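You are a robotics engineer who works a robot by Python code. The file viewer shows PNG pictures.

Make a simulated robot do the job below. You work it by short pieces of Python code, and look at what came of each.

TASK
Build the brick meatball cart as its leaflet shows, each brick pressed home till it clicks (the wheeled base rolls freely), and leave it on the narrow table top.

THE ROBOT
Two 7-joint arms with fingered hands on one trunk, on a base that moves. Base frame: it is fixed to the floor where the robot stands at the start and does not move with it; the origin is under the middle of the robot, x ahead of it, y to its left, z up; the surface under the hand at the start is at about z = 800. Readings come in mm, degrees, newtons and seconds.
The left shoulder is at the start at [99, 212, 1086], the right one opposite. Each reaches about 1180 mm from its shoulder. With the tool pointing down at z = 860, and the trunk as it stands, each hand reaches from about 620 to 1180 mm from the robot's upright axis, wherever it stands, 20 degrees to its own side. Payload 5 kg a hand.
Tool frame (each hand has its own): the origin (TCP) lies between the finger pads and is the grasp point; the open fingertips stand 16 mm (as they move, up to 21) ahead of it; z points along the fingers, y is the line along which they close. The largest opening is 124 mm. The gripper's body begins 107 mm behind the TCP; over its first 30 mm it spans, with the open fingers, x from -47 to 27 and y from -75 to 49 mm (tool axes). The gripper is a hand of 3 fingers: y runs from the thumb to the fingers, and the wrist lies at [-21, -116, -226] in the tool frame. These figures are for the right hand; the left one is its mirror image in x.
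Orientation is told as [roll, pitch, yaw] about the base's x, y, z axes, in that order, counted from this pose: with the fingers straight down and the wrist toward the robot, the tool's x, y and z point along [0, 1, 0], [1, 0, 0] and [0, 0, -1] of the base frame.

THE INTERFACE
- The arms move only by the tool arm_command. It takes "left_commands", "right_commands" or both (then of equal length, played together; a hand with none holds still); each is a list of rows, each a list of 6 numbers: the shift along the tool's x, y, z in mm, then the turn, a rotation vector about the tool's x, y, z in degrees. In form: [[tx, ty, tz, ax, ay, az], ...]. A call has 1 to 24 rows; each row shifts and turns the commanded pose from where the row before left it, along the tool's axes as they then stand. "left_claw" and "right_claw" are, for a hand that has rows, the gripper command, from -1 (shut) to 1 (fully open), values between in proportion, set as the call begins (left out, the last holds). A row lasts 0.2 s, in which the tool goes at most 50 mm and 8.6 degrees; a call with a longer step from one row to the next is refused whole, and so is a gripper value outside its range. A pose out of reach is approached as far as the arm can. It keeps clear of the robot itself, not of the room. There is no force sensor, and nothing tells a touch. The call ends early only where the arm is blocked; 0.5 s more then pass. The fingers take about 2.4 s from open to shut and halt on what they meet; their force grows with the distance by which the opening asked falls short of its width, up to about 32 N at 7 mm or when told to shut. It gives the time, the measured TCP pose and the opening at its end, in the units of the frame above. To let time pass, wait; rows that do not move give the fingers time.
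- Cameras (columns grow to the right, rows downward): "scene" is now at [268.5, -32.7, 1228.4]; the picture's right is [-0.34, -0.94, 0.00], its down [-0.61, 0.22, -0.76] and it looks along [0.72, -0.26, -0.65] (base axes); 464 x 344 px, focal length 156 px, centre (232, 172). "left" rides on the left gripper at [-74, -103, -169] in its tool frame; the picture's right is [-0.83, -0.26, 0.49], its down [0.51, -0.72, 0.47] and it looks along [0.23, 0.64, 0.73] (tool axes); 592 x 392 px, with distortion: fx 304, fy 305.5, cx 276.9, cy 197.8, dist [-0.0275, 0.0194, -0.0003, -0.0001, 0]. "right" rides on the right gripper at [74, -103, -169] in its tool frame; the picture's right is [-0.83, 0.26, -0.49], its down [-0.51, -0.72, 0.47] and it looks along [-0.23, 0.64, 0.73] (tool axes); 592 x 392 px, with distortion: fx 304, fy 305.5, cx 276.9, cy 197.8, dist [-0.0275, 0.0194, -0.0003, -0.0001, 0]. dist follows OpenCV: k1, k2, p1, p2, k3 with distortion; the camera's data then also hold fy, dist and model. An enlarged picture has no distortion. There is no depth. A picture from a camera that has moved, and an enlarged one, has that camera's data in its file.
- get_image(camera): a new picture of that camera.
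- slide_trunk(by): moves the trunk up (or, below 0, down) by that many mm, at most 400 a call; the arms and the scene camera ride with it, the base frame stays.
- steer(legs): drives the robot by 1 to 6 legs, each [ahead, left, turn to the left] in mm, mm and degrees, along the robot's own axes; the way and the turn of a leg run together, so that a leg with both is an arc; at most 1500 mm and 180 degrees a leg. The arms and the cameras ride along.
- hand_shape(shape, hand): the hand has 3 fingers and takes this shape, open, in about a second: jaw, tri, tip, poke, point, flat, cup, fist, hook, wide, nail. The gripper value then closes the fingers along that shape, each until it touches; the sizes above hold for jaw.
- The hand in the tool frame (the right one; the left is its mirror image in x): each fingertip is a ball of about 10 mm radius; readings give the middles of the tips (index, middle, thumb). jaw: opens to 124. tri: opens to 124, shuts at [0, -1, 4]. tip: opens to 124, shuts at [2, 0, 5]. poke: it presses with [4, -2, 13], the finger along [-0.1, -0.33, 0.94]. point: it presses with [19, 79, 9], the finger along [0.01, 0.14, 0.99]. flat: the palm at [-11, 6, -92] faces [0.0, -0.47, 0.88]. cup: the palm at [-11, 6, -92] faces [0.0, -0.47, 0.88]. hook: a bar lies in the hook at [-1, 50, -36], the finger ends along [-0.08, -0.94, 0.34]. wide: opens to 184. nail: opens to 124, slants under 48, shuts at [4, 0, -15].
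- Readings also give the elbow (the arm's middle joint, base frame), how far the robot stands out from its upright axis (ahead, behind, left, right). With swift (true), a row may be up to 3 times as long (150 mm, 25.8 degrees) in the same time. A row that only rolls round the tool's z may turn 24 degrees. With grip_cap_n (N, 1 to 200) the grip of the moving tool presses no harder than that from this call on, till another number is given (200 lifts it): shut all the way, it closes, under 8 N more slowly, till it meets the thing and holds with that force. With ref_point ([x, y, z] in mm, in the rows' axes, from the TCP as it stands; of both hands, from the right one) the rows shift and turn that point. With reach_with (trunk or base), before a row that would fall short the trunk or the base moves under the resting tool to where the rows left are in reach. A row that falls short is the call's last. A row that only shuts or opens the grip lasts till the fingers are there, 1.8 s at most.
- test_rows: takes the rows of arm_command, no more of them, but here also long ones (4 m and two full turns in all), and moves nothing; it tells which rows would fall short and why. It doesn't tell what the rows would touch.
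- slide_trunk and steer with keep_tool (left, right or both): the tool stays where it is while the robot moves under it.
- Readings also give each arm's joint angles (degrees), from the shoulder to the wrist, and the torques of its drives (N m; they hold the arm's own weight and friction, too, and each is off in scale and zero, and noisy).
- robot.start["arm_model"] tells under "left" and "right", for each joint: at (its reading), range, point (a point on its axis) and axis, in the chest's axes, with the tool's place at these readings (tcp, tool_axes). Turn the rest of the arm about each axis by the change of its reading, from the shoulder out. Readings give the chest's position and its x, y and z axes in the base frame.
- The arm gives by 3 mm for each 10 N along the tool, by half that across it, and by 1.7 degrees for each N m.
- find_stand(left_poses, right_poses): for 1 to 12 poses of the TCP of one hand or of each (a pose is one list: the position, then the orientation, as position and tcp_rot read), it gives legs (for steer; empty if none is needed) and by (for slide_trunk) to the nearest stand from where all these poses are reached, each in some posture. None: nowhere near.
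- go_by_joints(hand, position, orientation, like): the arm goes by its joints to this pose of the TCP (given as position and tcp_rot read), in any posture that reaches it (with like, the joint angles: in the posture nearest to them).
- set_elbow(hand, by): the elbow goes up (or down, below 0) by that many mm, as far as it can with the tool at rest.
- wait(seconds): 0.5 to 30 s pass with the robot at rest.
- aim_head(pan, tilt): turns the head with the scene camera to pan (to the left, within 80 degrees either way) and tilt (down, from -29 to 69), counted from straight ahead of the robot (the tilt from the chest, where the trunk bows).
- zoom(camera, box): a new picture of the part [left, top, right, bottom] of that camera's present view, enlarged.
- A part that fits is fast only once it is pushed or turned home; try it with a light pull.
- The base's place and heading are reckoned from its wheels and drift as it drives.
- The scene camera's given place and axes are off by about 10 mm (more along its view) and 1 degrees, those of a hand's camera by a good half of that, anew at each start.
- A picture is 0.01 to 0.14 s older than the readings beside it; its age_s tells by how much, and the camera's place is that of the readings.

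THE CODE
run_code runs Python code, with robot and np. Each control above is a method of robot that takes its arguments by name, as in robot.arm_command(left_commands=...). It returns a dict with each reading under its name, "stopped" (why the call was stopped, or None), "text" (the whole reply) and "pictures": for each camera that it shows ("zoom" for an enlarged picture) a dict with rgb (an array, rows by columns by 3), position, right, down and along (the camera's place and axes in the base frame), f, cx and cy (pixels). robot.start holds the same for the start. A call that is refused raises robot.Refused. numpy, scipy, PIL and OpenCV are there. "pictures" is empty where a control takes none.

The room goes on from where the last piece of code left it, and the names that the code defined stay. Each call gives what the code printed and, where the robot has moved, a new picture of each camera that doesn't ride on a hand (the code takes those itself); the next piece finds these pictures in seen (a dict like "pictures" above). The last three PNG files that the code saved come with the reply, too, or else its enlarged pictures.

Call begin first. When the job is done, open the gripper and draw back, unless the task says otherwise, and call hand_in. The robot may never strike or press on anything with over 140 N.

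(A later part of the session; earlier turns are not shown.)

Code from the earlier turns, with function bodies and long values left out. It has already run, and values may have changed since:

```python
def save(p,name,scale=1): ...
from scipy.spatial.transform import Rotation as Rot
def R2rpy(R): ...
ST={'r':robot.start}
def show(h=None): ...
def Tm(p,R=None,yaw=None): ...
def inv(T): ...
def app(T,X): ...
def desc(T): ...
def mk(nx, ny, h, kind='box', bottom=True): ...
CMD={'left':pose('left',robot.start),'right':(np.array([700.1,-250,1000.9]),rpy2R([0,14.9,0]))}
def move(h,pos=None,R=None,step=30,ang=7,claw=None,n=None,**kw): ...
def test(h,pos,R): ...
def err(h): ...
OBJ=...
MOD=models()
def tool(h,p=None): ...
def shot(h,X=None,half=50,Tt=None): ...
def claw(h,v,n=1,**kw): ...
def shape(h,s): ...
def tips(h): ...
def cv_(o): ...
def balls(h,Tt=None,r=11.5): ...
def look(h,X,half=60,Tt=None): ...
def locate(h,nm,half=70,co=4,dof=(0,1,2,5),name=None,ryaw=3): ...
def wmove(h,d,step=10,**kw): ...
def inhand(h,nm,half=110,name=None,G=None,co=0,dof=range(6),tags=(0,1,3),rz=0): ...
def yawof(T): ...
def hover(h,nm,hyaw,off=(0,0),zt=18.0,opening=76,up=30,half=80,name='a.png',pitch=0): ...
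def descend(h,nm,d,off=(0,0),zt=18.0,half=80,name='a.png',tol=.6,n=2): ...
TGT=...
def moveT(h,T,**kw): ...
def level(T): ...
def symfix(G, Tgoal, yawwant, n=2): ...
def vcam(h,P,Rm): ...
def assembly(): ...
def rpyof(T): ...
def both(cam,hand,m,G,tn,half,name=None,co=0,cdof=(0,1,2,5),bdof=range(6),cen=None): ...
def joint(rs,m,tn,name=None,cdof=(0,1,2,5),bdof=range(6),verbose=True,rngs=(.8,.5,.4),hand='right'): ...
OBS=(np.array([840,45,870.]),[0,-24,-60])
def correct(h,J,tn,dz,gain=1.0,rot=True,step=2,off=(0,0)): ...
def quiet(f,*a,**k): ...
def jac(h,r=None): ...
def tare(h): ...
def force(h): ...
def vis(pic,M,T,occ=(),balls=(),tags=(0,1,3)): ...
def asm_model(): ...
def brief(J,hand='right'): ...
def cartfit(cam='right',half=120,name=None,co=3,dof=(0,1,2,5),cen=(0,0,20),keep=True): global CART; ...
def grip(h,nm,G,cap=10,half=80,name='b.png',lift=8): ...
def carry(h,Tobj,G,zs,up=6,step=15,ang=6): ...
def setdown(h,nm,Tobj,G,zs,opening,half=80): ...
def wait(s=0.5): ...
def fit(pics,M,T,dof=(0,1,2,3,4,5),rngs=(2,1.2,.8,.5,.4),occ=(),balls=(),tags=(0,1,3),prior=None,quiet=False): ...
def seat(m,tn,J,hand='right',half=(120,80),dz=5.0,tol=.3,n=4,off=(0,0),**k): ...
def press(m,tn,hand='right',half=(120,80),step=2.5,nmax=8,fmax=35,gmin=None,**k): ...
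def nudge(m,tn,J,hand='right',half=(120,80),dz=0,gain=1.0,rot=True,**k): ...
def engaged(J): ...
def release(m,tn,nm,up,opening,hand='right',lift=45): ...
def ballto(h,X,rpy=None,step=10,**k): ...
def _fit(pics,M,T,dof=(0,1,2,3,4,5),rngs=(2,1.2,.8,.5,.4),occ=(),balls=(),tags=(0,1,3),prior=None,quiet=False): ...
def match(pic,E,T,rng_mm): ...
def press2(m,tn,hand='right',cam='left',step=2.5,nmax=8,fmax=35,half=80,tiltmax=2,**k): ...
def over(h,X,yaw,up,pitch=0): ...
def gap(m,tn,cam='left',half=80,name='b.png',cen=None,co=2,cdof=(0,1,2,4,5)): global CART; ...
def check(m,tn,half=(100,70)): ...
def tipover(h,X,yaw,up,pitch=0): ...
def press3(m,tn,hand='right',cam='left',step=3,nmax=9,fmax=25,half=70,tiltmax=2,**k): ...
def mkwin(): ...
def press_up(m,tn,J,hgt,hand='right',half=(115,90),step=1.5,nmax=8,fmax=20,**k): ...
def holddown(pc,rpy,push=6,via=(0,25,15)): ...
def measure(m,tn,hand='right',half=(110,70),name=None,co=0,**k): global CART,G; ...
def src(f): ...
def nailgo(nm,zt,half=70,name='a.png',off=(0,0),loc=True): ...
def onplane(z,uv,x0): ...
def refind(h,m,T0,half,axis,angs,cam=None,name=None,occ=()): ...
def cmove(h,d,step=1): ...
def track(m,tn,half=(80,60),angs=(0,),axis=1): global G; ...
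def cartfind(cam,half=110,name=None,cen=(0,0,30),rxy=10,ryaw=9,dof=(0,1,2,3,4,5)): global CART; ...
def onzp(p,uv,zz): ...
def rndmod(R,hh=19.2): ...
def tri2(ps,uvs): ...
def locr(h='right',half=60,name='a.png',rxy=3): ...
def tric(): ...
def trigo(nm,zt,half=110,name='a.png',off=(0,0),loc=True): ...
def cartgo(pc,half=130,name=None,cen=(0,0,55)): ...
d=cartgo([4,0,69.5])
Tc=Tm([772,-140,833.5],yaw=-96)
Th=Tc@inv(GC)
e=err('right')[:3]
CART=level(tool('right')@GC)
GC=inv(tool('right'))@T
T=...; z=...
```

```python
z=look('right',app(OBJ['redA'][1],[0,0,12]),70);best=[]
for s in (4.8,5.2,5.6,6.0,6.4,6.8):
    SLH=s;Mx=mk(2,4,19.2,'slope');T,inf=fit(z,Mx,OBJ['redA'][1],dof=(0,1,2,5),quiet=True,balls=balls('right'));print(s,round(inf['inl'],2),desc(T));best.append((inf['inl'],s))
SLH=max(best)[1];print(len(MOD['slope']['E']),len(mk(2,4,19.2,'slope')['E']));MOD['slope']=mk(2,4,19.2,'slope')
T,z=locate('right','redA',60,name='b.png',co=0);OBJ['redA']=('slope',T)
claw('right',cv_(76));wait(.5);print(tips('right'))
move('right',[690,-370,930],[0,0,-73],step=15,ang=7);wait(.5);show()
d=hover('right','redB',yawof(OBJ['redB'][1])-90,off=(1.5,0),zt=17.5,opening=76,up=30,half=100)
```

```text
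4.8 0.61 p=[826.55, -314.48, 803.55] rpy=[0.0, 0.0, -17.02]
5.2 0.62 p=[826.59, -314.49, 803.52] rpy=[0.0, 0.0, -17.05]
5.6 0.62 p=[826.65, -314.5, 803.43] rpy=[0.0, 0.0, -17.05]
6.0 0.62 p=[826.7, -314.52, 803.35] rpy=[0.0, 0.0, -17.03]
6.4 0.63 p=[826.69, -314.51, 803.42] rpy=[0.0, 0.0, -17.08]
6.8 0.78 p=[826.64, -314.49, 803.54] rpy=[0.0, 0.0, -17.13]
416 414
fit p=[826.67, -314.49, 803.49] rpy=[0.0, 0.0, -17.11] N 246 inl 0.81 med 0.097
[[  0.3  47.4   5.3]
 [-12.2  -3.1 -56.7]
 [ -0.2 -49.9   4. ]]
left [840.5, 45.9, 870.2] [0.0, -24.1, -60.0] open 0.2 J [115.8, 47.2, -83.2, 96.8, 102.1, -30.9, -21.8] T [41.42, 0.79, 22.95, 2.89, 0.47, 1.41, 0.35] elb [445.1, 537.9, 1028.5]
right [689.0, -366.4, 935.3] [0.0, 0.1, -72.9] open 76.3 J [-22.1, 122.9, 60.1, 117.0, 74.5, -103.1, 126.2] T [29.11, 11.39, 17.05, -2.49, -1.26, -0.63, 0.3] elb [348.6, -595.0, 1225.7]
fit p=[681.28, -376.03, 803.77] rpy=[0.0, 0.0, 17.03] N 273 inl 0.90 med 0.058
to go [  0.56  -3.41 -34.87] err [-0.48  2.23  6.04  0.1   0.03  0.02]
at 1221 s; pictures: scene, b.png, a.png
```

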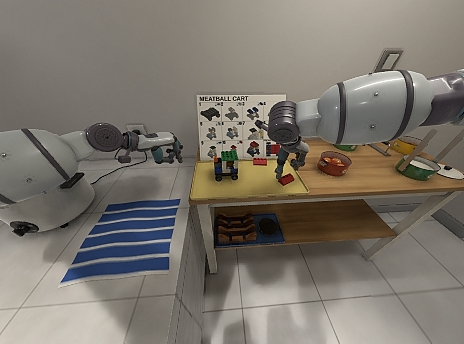

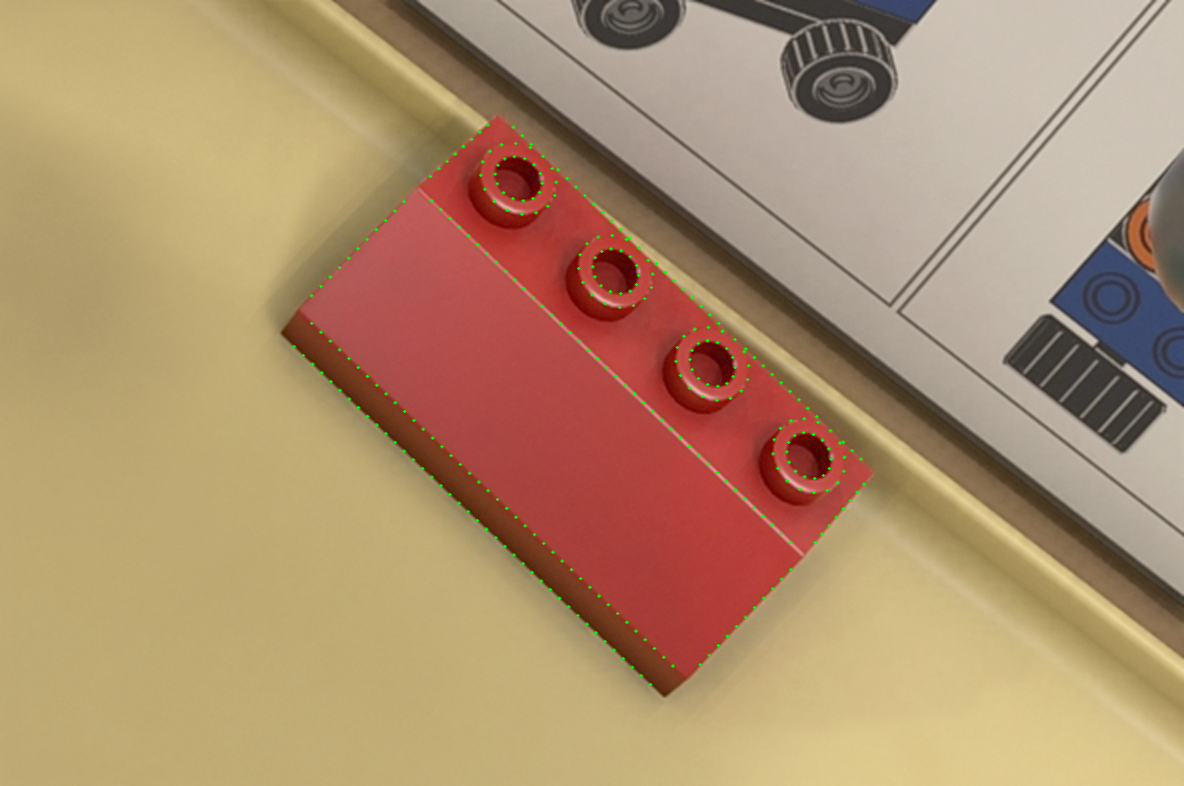

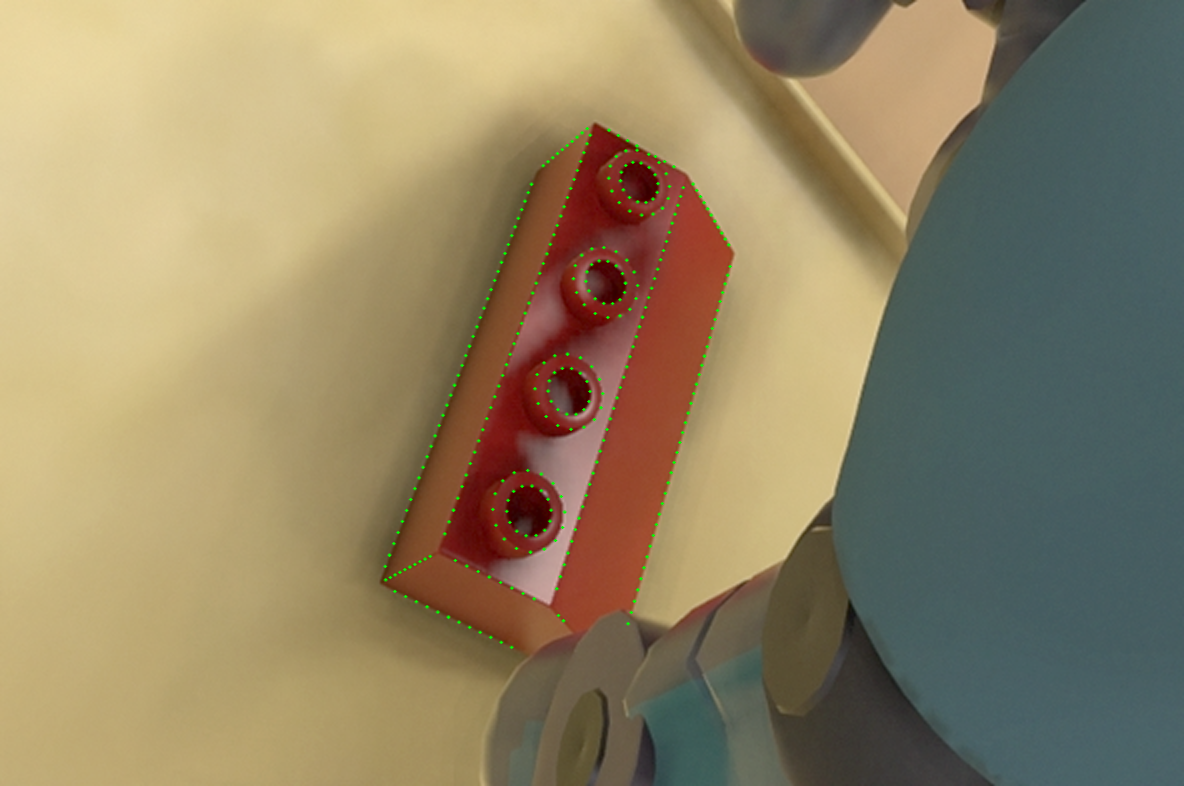

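```python
T,z=locate('right','redB',100,co=0);OBJ['redB']=('slope',T)
pts=np.array([onzp(z,np.array(uv)/2,815) for uv in ((690,0),(785,90),(895,235))]);loc=app(inv(T),pts);print(loc.round(1))
u=(loc[-1]-loc[0])[:2];u/=np.linalg.norm(u);n_=np.array([-u[1],u[0]]);print('index clearance',abs((np.array([1.5,-46])-loc[0,:2])@n_))
if abs((np.array([1.5,-46])-loc[0,:2])@n_)>13:
    claw('right',cv_(73));wait(.4)
    G=descend('right','redB',d,off=(1.5,0),zt=17.5,half=100);print(app(inv(G),tips('right')))
```

```text
fit p=[681.28, -376.02, 803.77] rpy=[0.0, 0.0, 17.04] N 273 inl 0.90 med 0.053
[[  3.7 -68.   11.2]
 [-16.4 -62.2  11.2]
 [-41.3 -48.4  11.2]]
index clearance 19.313075300795013
fit p=[680.68, -376.0, 803.98] rpy=[0.0, 0.0, 17.07] N 260 inl 0.91 med 0.036
to go [-0.5   0.15 -4.11]
fit p=[680.56, -374.98, 804.14] rpy=[0.0, 0.0, 16.98] N 243 inl 0.95 med 0.042
to go [ 0.34 -0.77  0.06]
fit p=[681.45, -374.74, 803.14] rpy=[0.0, 0.0, 17.06] N 230 inl 0.93 med 0.045
to go [-0.59 -0.49  0.05]
[[  2.27 -44.7   12.38]
 [-10.89   3.69  74.85]
 [  1.75  47.    13.12]]
at 1226 s; pictures: scene, a.png
```

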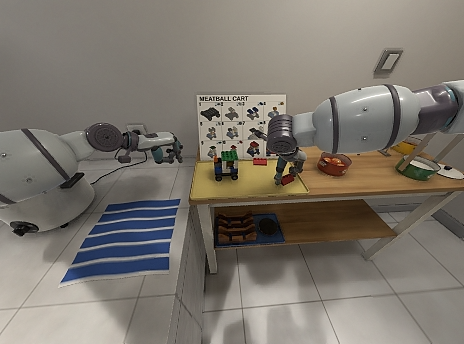

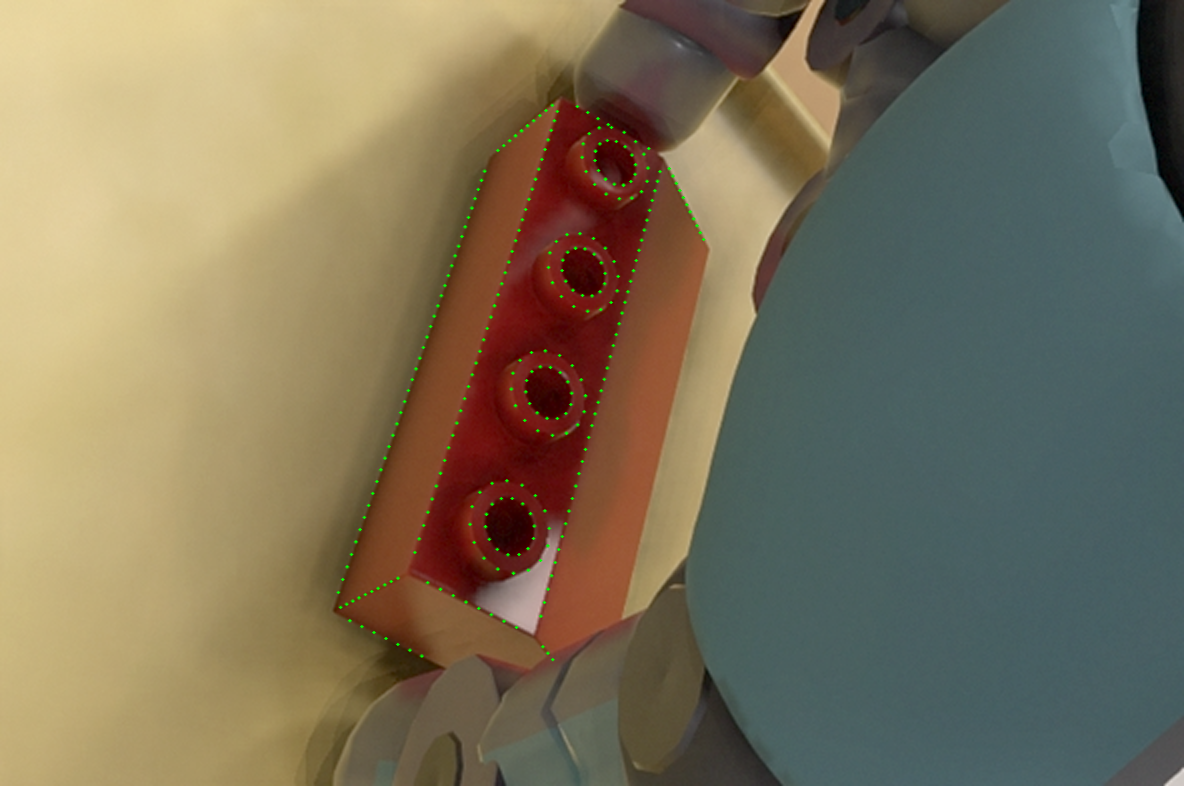

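```python
G=grip('right','redB',G,cap=9,half=100,name='a.png',lift=12)
```

```text
fit p=[681.23, -373.84, 803.37] rpy=[0.1, 0.16, 17.19] N 213 inl 0.95 med 0.027
  G p=[-2.16, -0.63, 17.33] rpy=[-179.99, -0.16, -0.05] open 58.0 tips in obj [[3.0, -38.2, 13.0], [-10.8, 3.4, 86.3], [2.5, 40.7, 13.2]]
fit p=[680.49, -373.37, 816.46] rpy=[0.22, 0.16, 17.09] N 212 inl 0.98 med 0.026
  G p=[-2.2, -0.55, 17.49] rpy=[-179.89, -0.23, 0.05] open 58.0 tips in obj [[3.1, -38.1, 13.3], [-10.9, 2.9, 88.7], [2.4, 40.8, 13.3]]
at 1231 s; pictures: scene, a.png
```

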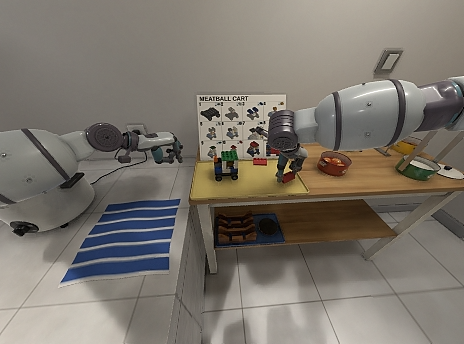

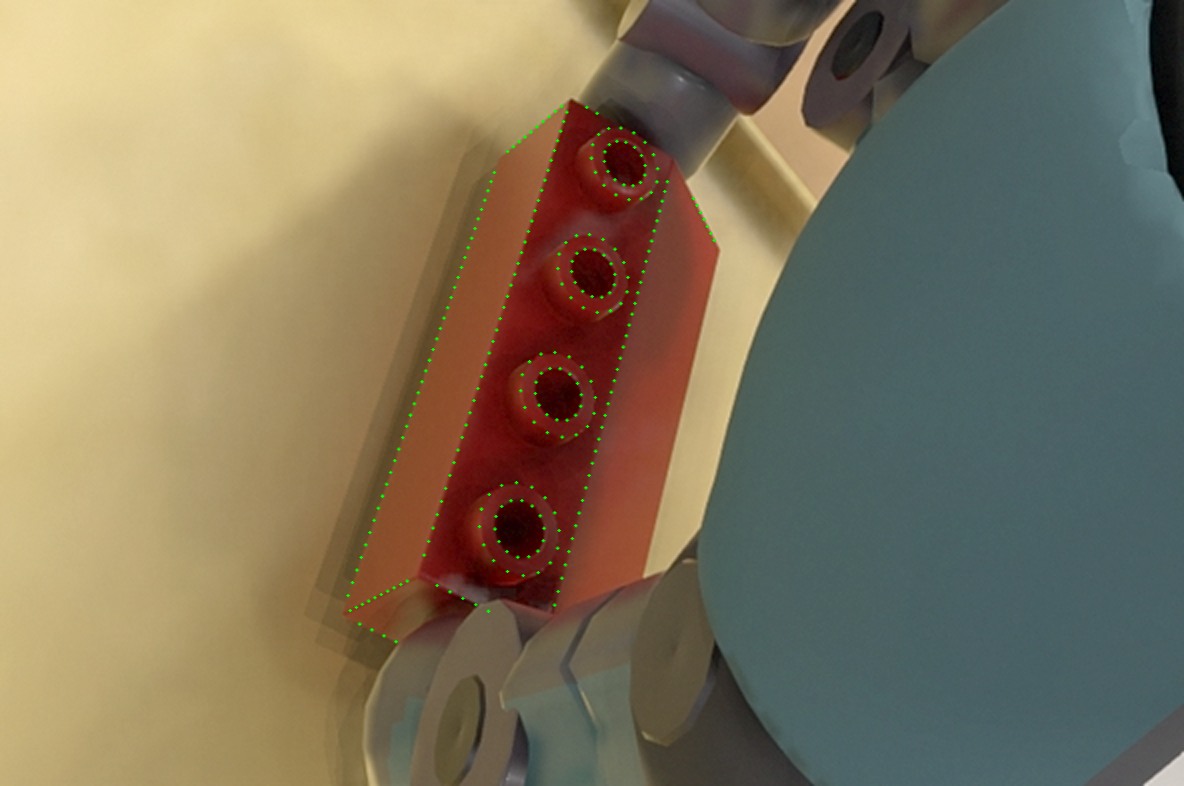

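```python
tn='redR';Tg=CART@TGT[tn];Th=Tg@inv(G);print(desc(Tg),R2rpy(Th[:3,:3]))
wmove('right',[0,0,945-CMD['right'][0][2]],step=12)
move('right',[740,-290,945],Th[:3,:3],step=12,ang=5);wait(.4)
G,T=inhand('right','redB',100,G=G,co=2);Th=Tg@inv(G);e=err('right')[:3]
move('right',np.r_[Th[:2,3]-e[:2],945],Th[:3,:3],step=12);move('right',Th[:3,3]+[0,0,12]-e,step=5);wait(.6)
KS=dict(cen=(15,-3,70))
J=quiet(measure,'slope',tn,'right',(130,90),'ab',co=3,**KS);brief(J)
```

```text
p=[782.36, -170.72, 900.16] rpy=[0.0, 0.0, 83.18] [ 0.23 -0.11 -6.77]
fit p=[737.06, -287.87, 931.44] rpy=[-0.31, 0.45, 83.22] N 212 inl 0.93 med 0.051
  G p=[-2.24, -0.51, 17.52] rpy=[179.97, -0.47, 0.03] open 58.0 tips in obj [[3.1, -38.1, 13.2], [-11.2, 2.7, 88.7], [2.4, 40.8, 13.5]]
D [-0.01 -0.64 14.16] [ 0.  -0.6 -0.1] | G [-1.9 -0.9 17.2] | cart [ 785.6 -139.   827.3] [  0.    0.  -96.8] | err [-2.2  2.6  6.9] open 58.0 F [-3.  0.  4.] [0.69, 0.94, 0.83, 0.64]
at 1241 s; pictures: scene, a.png, b.png
```

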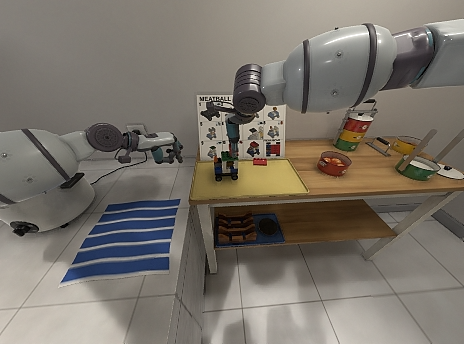

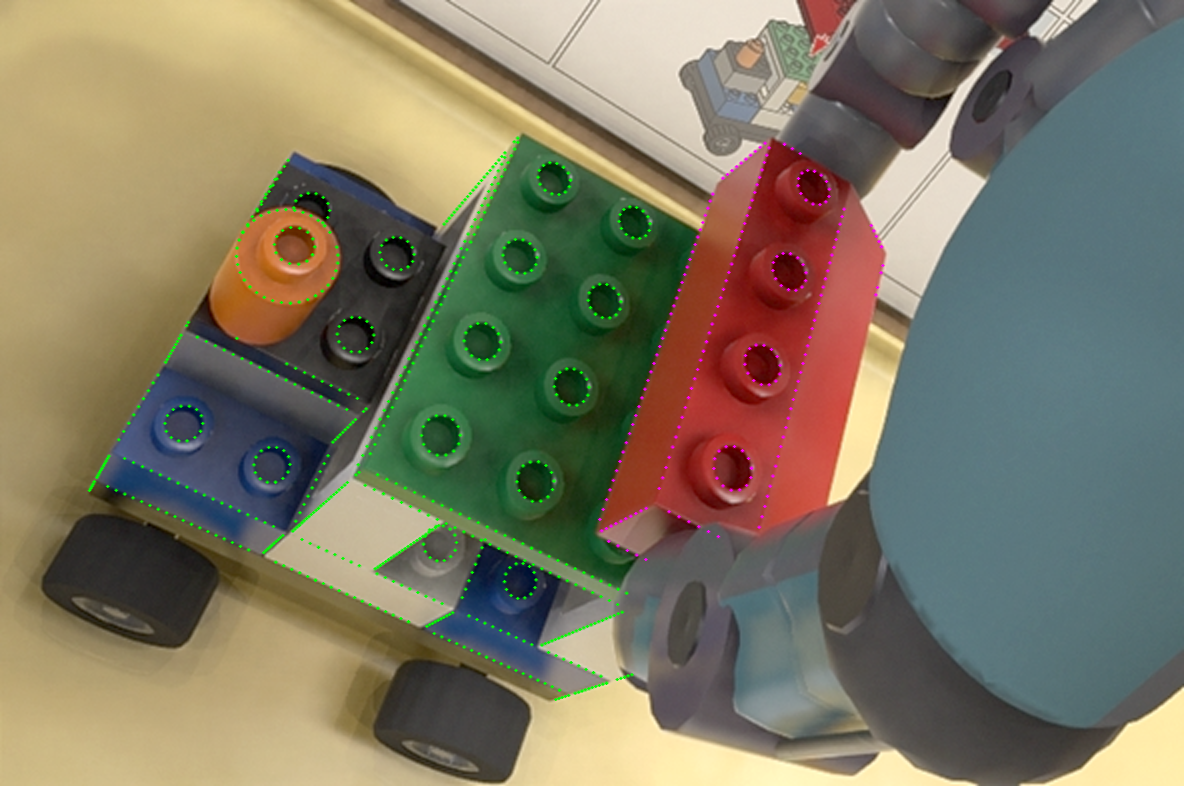

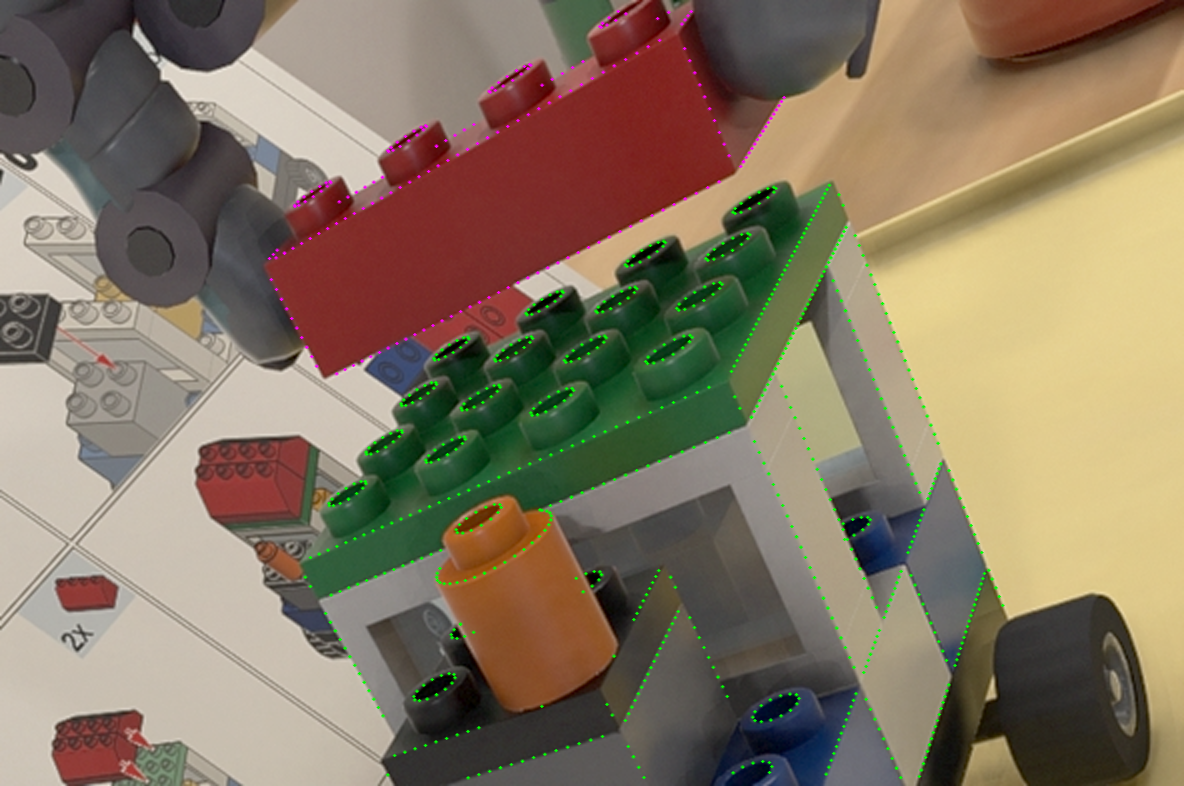

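```python
def nudge(m,tn,J,hand='right',half=(120,80),dz=0,gain=1.0,rot=True,**k):
    D=J['D'];d=level(J['Tc']@TGT[tn])[:3,:3]@np.array([-D[0,3]*gain,-D[1,3]*gain,dz]);p,Rm=CMD[hand]
    yw=-rpyof(D)[2]*gain if rot else 0
    move(hand,p+d,Rot.from_euler('z',yw,degrees=True).as_matrix()@Rm,step=1);wait(.5)
    J=quiet(measure,m,tn,hand,half,'ab',**k);brief(J,hand);return J
for dz in (7,5.3,5.3):
    correct('right',J,tn,dz,step=1.5,gain=.9);J=quiet(measure,'slope',tn,'right',(130,90),'ab',co=2,**KS);brief(J)
    if dz<6 and np.abs(J['D'][:2,3]).max()<.6 and abs(rpyof(J['D'])[2])<.4: break
tare('right')
for i in range(6):
    off=np.abs(J['D'][:2,3]).max()
    J=nudge('slope',tn,J,half=(130,90),dz=-.8 if (off<.7 or J['D'][2,3]>5.0) else 0,gain=.6,rot=False,co=2,**KS)
    if engaged(J) or force('right')[2]>4: break
```

```text
D [-0.28 -0.83  7.4 ] [-0.  -0.2  0.4] | G [-1.9 -0.9 17.2] | cart [ 785.6 -138.5  826.9] [  0.    0.  -96.8] | err [-1.4  3.4  5.2] open 58.0 F [-2. -1.  3.] [0.71, 0.95, 0.82, 0.7]
D [-0.52  0.23  5.11] [ 0.   0.4 -0.1] | G [-2.  -0.8 17.3] | cart [ 785.6 -138.7  827.1] [  0.    0.  -96.8] | err [-0.7  2.8  5.7] open 58.0 F [-2. -1.  3.] [0.73, 0.94, 0.78, 0.82]
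D [-0.37  0.24  4.09] [ 0.   0.3 -0.1] | G [-2.  -0.8 17.4] | cart [ 785.6 -138.6  826.9] [  0.    0.  -96.8] | err [-1.   2.9  4.5] open 58.0 F [ 1.  0. -2.] [0.7, 0.94, 0.78, 0.81]
D [0.09 0.04 3.46] [ 0.   0.2 -0.1] | G [-1.9 -1.1 17.2] | cart [ 786.1 -137.7  827.1] [  0.    0.  -96.8] | err [-1.1  4.1  3.6] open 57.6 F [-2. -0.  2.] [0.68, 0.94, 0.75, 0.7]
at 1246 s; pictures: scene, a.png, b.png
```

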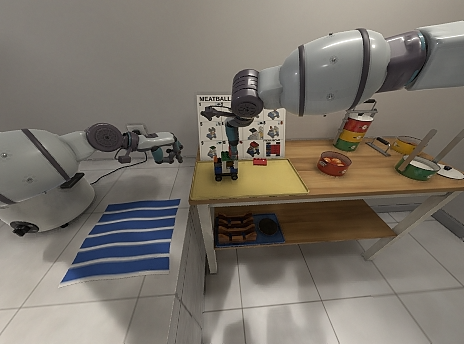

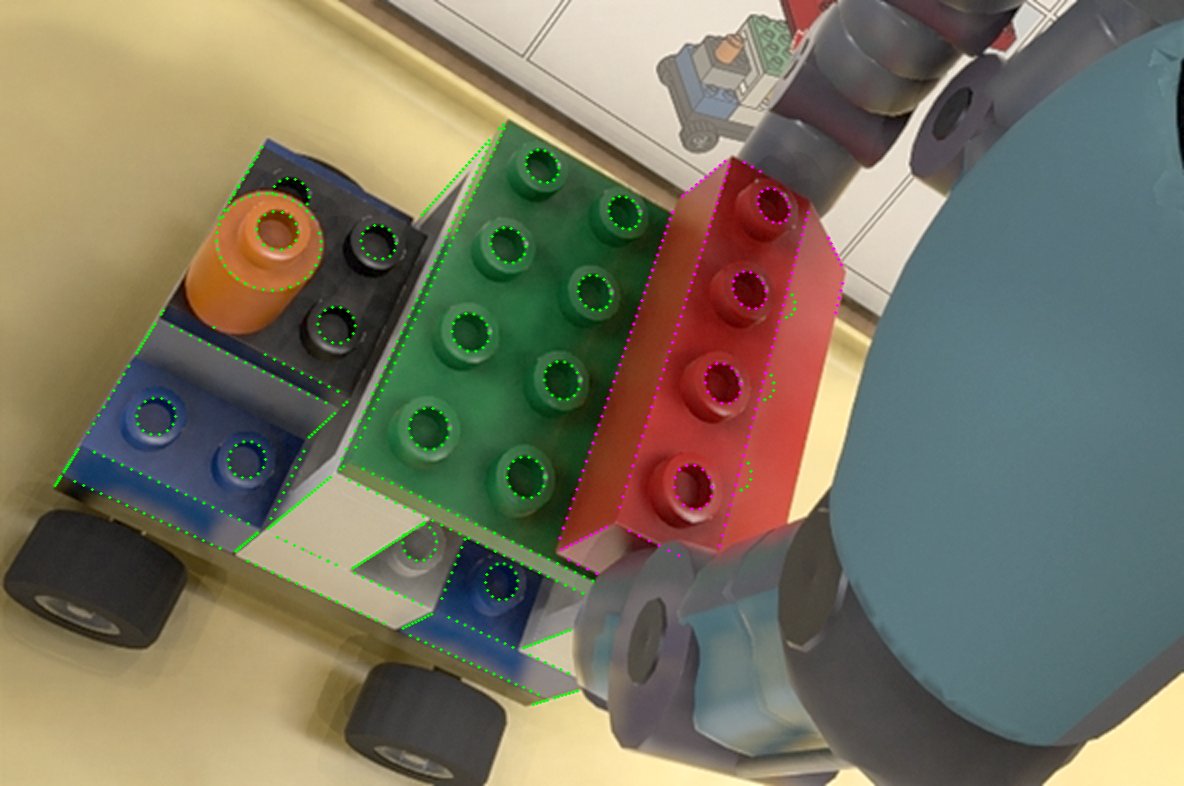

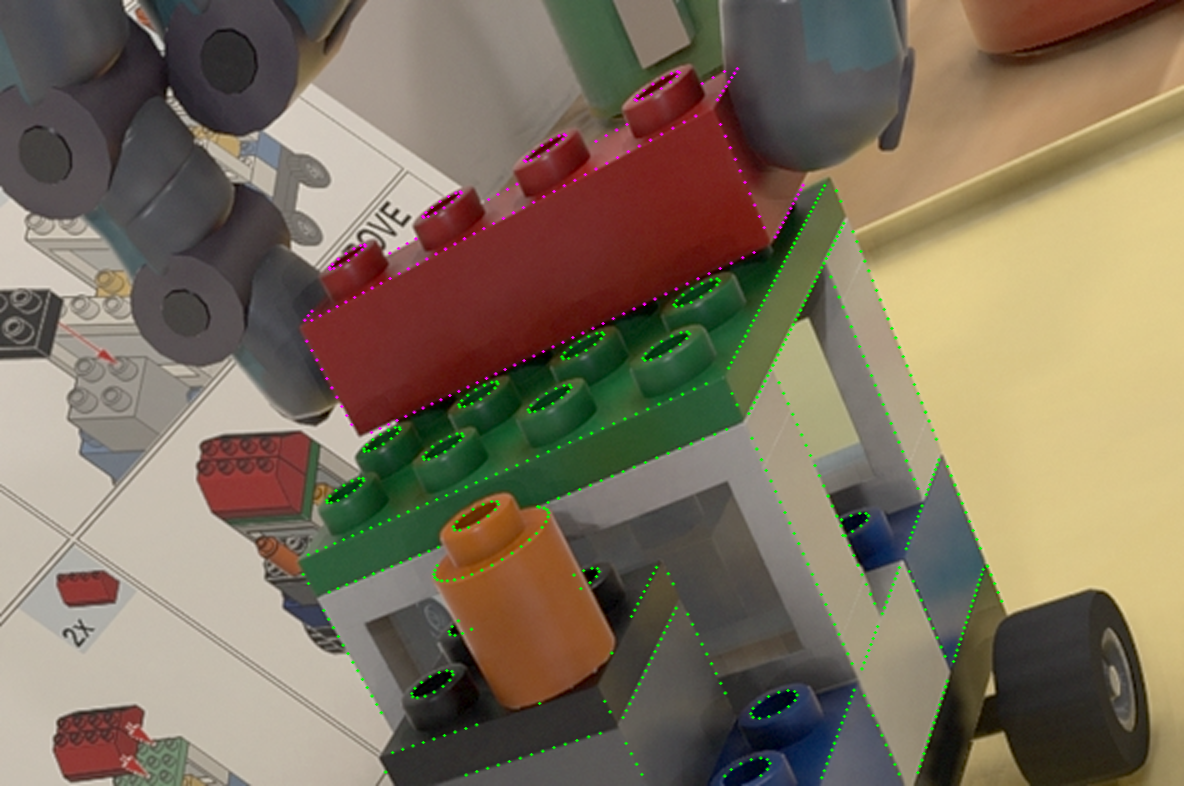

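```python
J=nudge('slope',tn,J,half=(130,90),dz=-1.5,gain=0,rot=False,co=2,**KS)
holddown([-40,-8,87.5],[0,-33,-60],push=2.5,via=(0,25,25))
claw('right',-1,grip_cap_n=24);wait(.7)
KS2=dict(cen=(12,-25,65),cdof=(0,1,2,4,5))
J=quiet(measure,'slope',tn,'right',(130,95),'ab',co=2,**KS2);brief(J);print(app(inv(G),tips('right')),force('left'))
```

```text
D [0.08 0.05 3.44] [ 0.   0.1 -0. ] | G [-2.  -0.9 17.2] | cart [ 785.2 -138.7  826.9] [  0.    0.  -96.8] | err [-1.7  3.2  6.2] open 57.6 F [-0. -0.  2.] [0.7, 0.92, 0.79, 0.77]
ball err [0.71 1.12 3.62]
[-40.87  -8.    84.71] F [-1.    2.07  3.69]
D [0.03 0.09 3.39] [-0.   0.5 -0.1] | G [-1.9 -0.9 16.9] | cart [ 784.9 -139.2  826.8] [ -0.   0. -97.] | err [-1.8  3.2  5.9] open 55.4 F [1. 1. 1.] [0.76, 0.98, 0.81, 0.87]
[[  2.41 -37.26  12.1 ]
 [-10.74   2.56  88.21]
 [  2.52  38.84  12.51]] [0.38 0.76 3.79]
at 1258 s; pictures: scene, a.png, b.png
```

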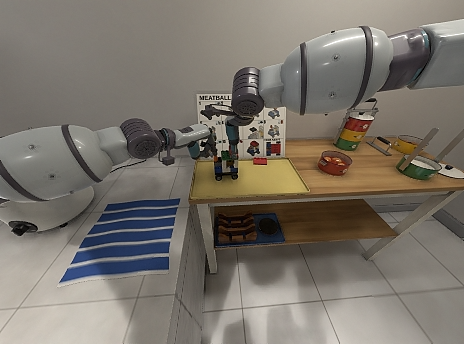

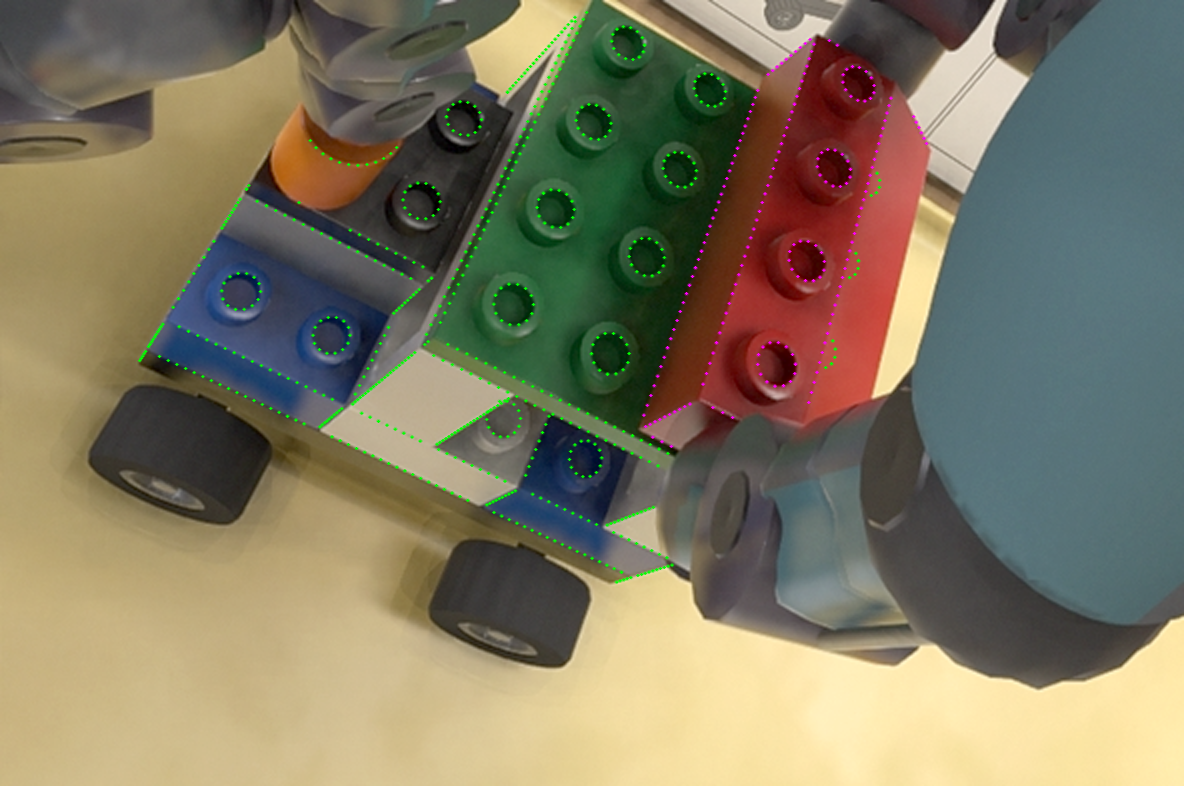

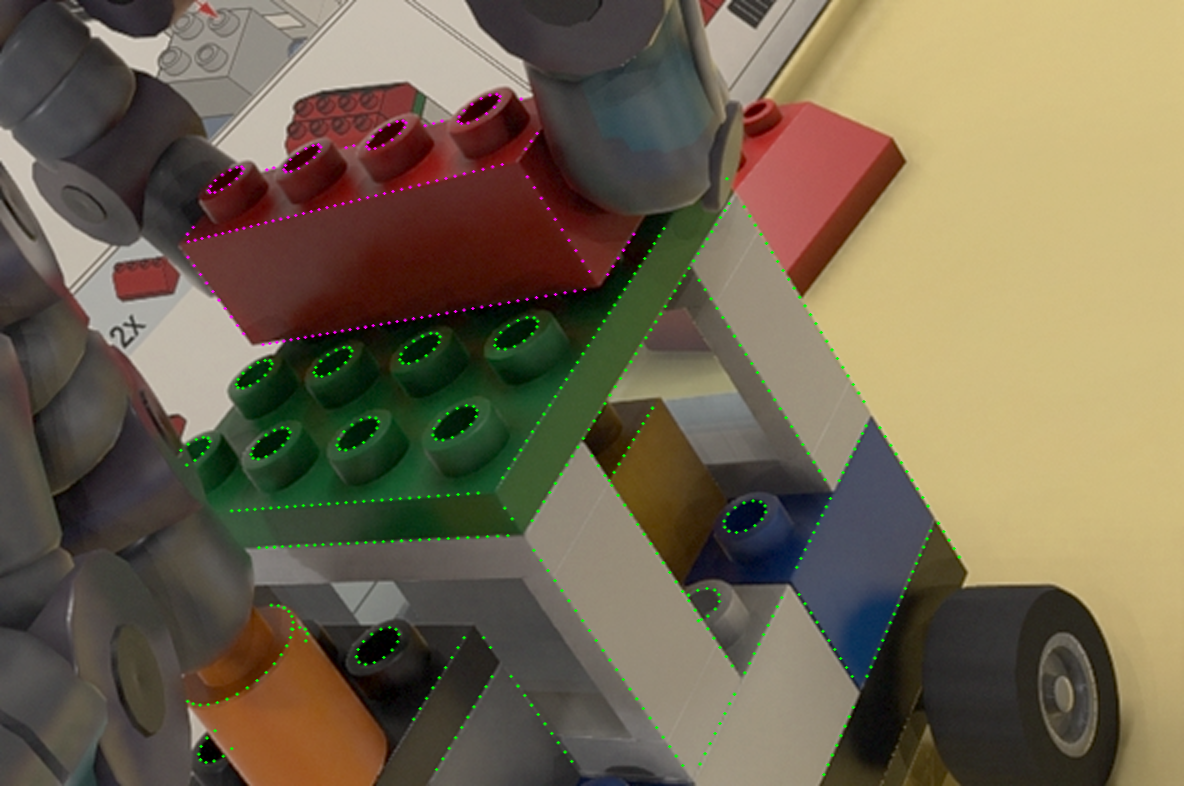

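```python
tot=0
for i in range(8):
    wmove('right',[0,0,-2.5],step=1.3);tot+=2.5;wait(.5)
    J=quiet(measure,'slope',tn,'right',(130,95),'ab',co=2,**KS2);brief(J);tz=app(inv(G),tips('right'))[[0,2]];print('   ',tz.round(1).tolist(),force('left').round(1))
    if J['D'][2,3]<.3 or force('right')[2]>27 or abs(rpyof(J['Tc'])[1])>1.2 or np.abs(rpyof(J['D'])[:2]).max()>4.5 or min(J['q'])<.4 or tz[:,2].min()<6: break
```

```text
D [0.04 0.06 3.35] [-0.   0.6 -0.1] | G [-1.9 -1.2 16.6] | cart [ 784.9 -139.1  826.7] [ -0.   0. -97.] | err [-2.   3.1  8.6] open 55.5 F [-2. -0.  6.] [0.76, 0.98, 0.8, 0.86]
    [[2.4, -37.5, 11.8], [3.0, 39.3, 11.5]] [1.1 0.4 3.2]
D [0.02 0.03 3.18] [-0.1  0.7 -0. ] | G [-2.1 -0.9 16.4] | cart [ 785.  -138.6  826.6] [ -0.   0. -97.] | err [-1.9  4.1  8.9] open 55.5 F [-1. -0.  9.] [0.74, 0.97, 0.8, 0.86]
    [[2.4, -37.3, 11.6], [1.7, 39.2, 12.3]] [1.  0.5 3.3]
D [0.01 0.05 3.08] [-0.2  0.8  0. ] | G [-2.2 -0.9 16.1] | cart [ 785.1 -139.4  826.9] [ -0.   0. -97.] | err [-1.2  3.2 12.7] open 55.5 F [-0.  0. 13.] [0.79, 0.97, 0.8, 0.88]
    [[2.4, -37.3, 11.3], [1.8, 39.2, 12.1]] [ 1.  -0.4  2.7]
D [-0.03  0.02  2.87] [-0.3  1.3  0. ] | G [-2.4 -1.1 15.9] | cart [ 785.2 -139.6  826.8] [ -0.    0.  -96.9] | err [-1.   3.6 14.7] open 55.2 F [-1. -0. 17.] [0.79, 0.96, 0.81, 0.84]
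    [[2.5, -37.5, 11.1], [2.4, 40.5, 12.5]] [1.5 0.1 2.6]
D [-0.13 -0.05  1.95] [-0.4  5.  -0. ] | G [-3.1 -1.1 15.5] | cart [ 785.3 -140.   827.2] [  0.   -0.  -96.9] | err [-0.4  3.6 15.9] open 55.4 F [-1.  1. 19.] [0.77, 0.92, 0.82, 0.83]
    [[2.5, -37.5, 10.9], [2.4, 40.5, 12.4]] [0.9 0.1 2.8]
at 1265 s; pictures: scene, a.png, b.png
```

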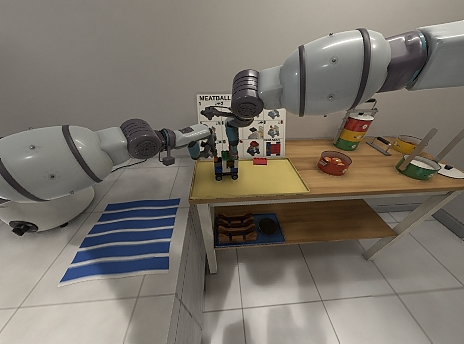

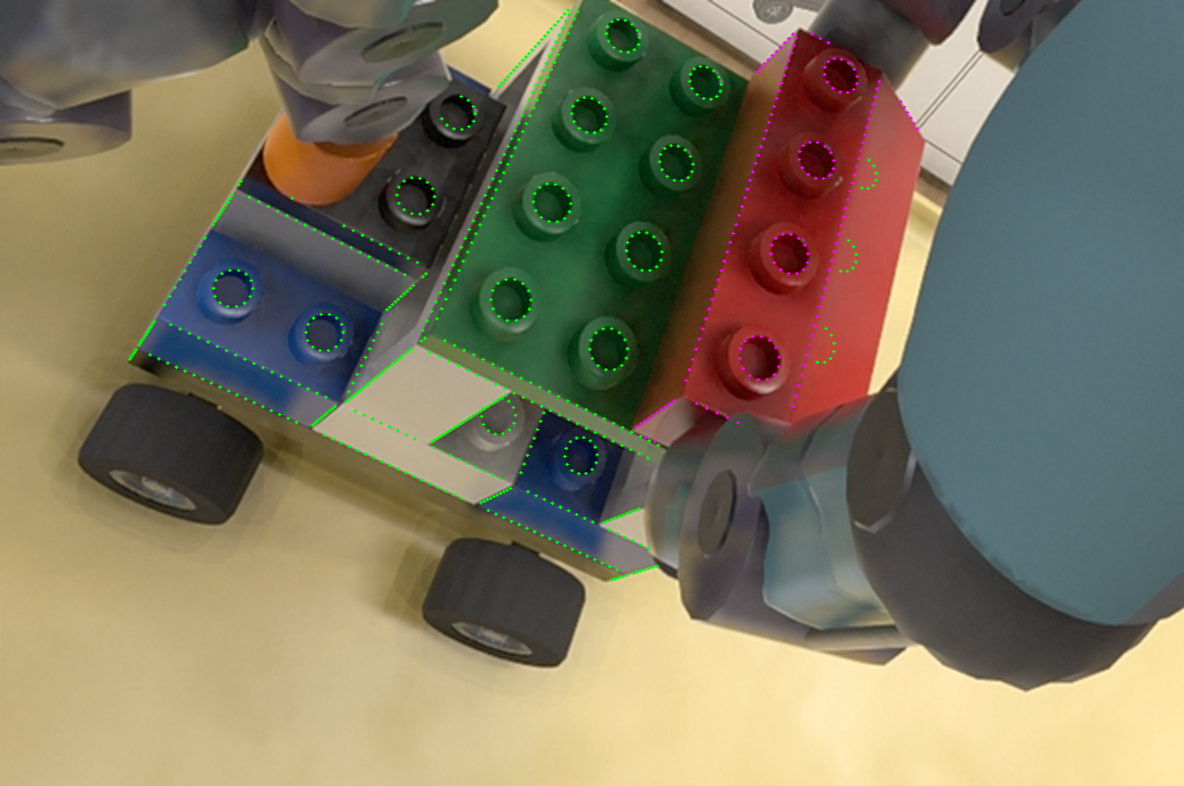

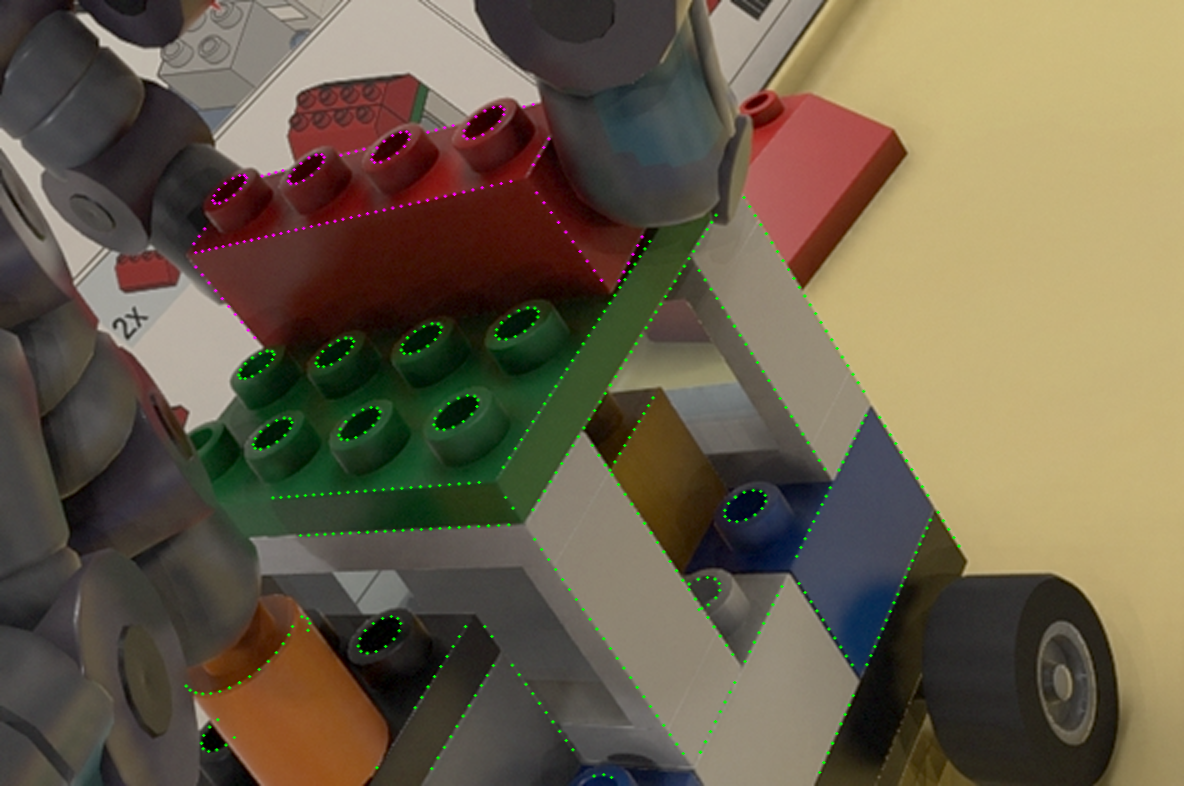

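```python
for i in range(4):
    wmove('right',[0,-.4,-2.2],step=1.3);tot+=2.2;wait(.5)
    T,z=refind('right','slope',tool('right')@G,110,1,(0,-3,-5));G=inv(z['Tt'])@T
    J=quiet(measure,'slope',tn,'right',(130,95),'ab',co=2,**KS2);brief(J);tz=app(inv(G),tips('right'))[[0,2]];print('   ',tz.round(1).tolist(),force('left').round(1))
    if J['D'][2,3]<.25 or force('right')[2]>30 or abs(rpyof(J['Tc'])[1])>1.2 or np.abs(rpyof(J['D'])[:2]).max()>7.5 or min(J['q'])<.4 or tz[:,2].min()<6: break
```

```text
best 0 0.94 p=[782.09, -171.24, 900.94] rpy=[-0.22, 3.36, 83.22]
D [-0.15  0.03  1.06] [-0.3  3.4 -0. ] | G [-2.9 -1.  15.4] | cart [ 785.7 -139.9  826.8] [  0.   -0.  -96.8] | err [-0.8  5.  16.4] open 55.6 F [-0. -0. 20.] [0.72, 0.9, 0.81, 0.8]
    [[2.6, -37.4, 10.8], [2.5, 40.6, 12.1]] [1.4 0.1 2.4]
best 0 0.98 p=[781.58, -171.82, 899.77] rpy=[-0.02, 1.0, 83.27]
D [-0.11 -0.02  0.27] [-0.1  1.   0.1] | G [-2.5 -0.8 15.2] | cart [ 785.4 -140.1  826.4] [ -0.    0.  -96.8] | err [-2.   3.1 16.6] open 55.8 F [ 1. -1. 23.] [0.66, 0.96, 0.81, 0.83]
    [[2.6, -37.2, 10.6], [2.3, 39.3, 11.9]] [0.4 0.4 1.4]
best 0 0.98 p=[781.12, -171.92, 899.89] rpy=[0.03, 0.14, 83.28]
D [-0.09 -0.04 -0.04] [-0.   0.1  0.1] | G [-2.4 -0.6 15.1] | cart [ 785.1 -139.9  826.6] [ -0.    0.  -96.9] | err [-2.2  3.6 18.3] open 55.8 F [ 2. -1. 24.] [0.71, 0.95, 0.82, 0.85]
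    [[2.6, -37.0, 10.5], [2.4, 39.6, 11.6]] [-0.7  1.5  1.5]
at 1268 s; pictures: scene, a.png, b.png
```

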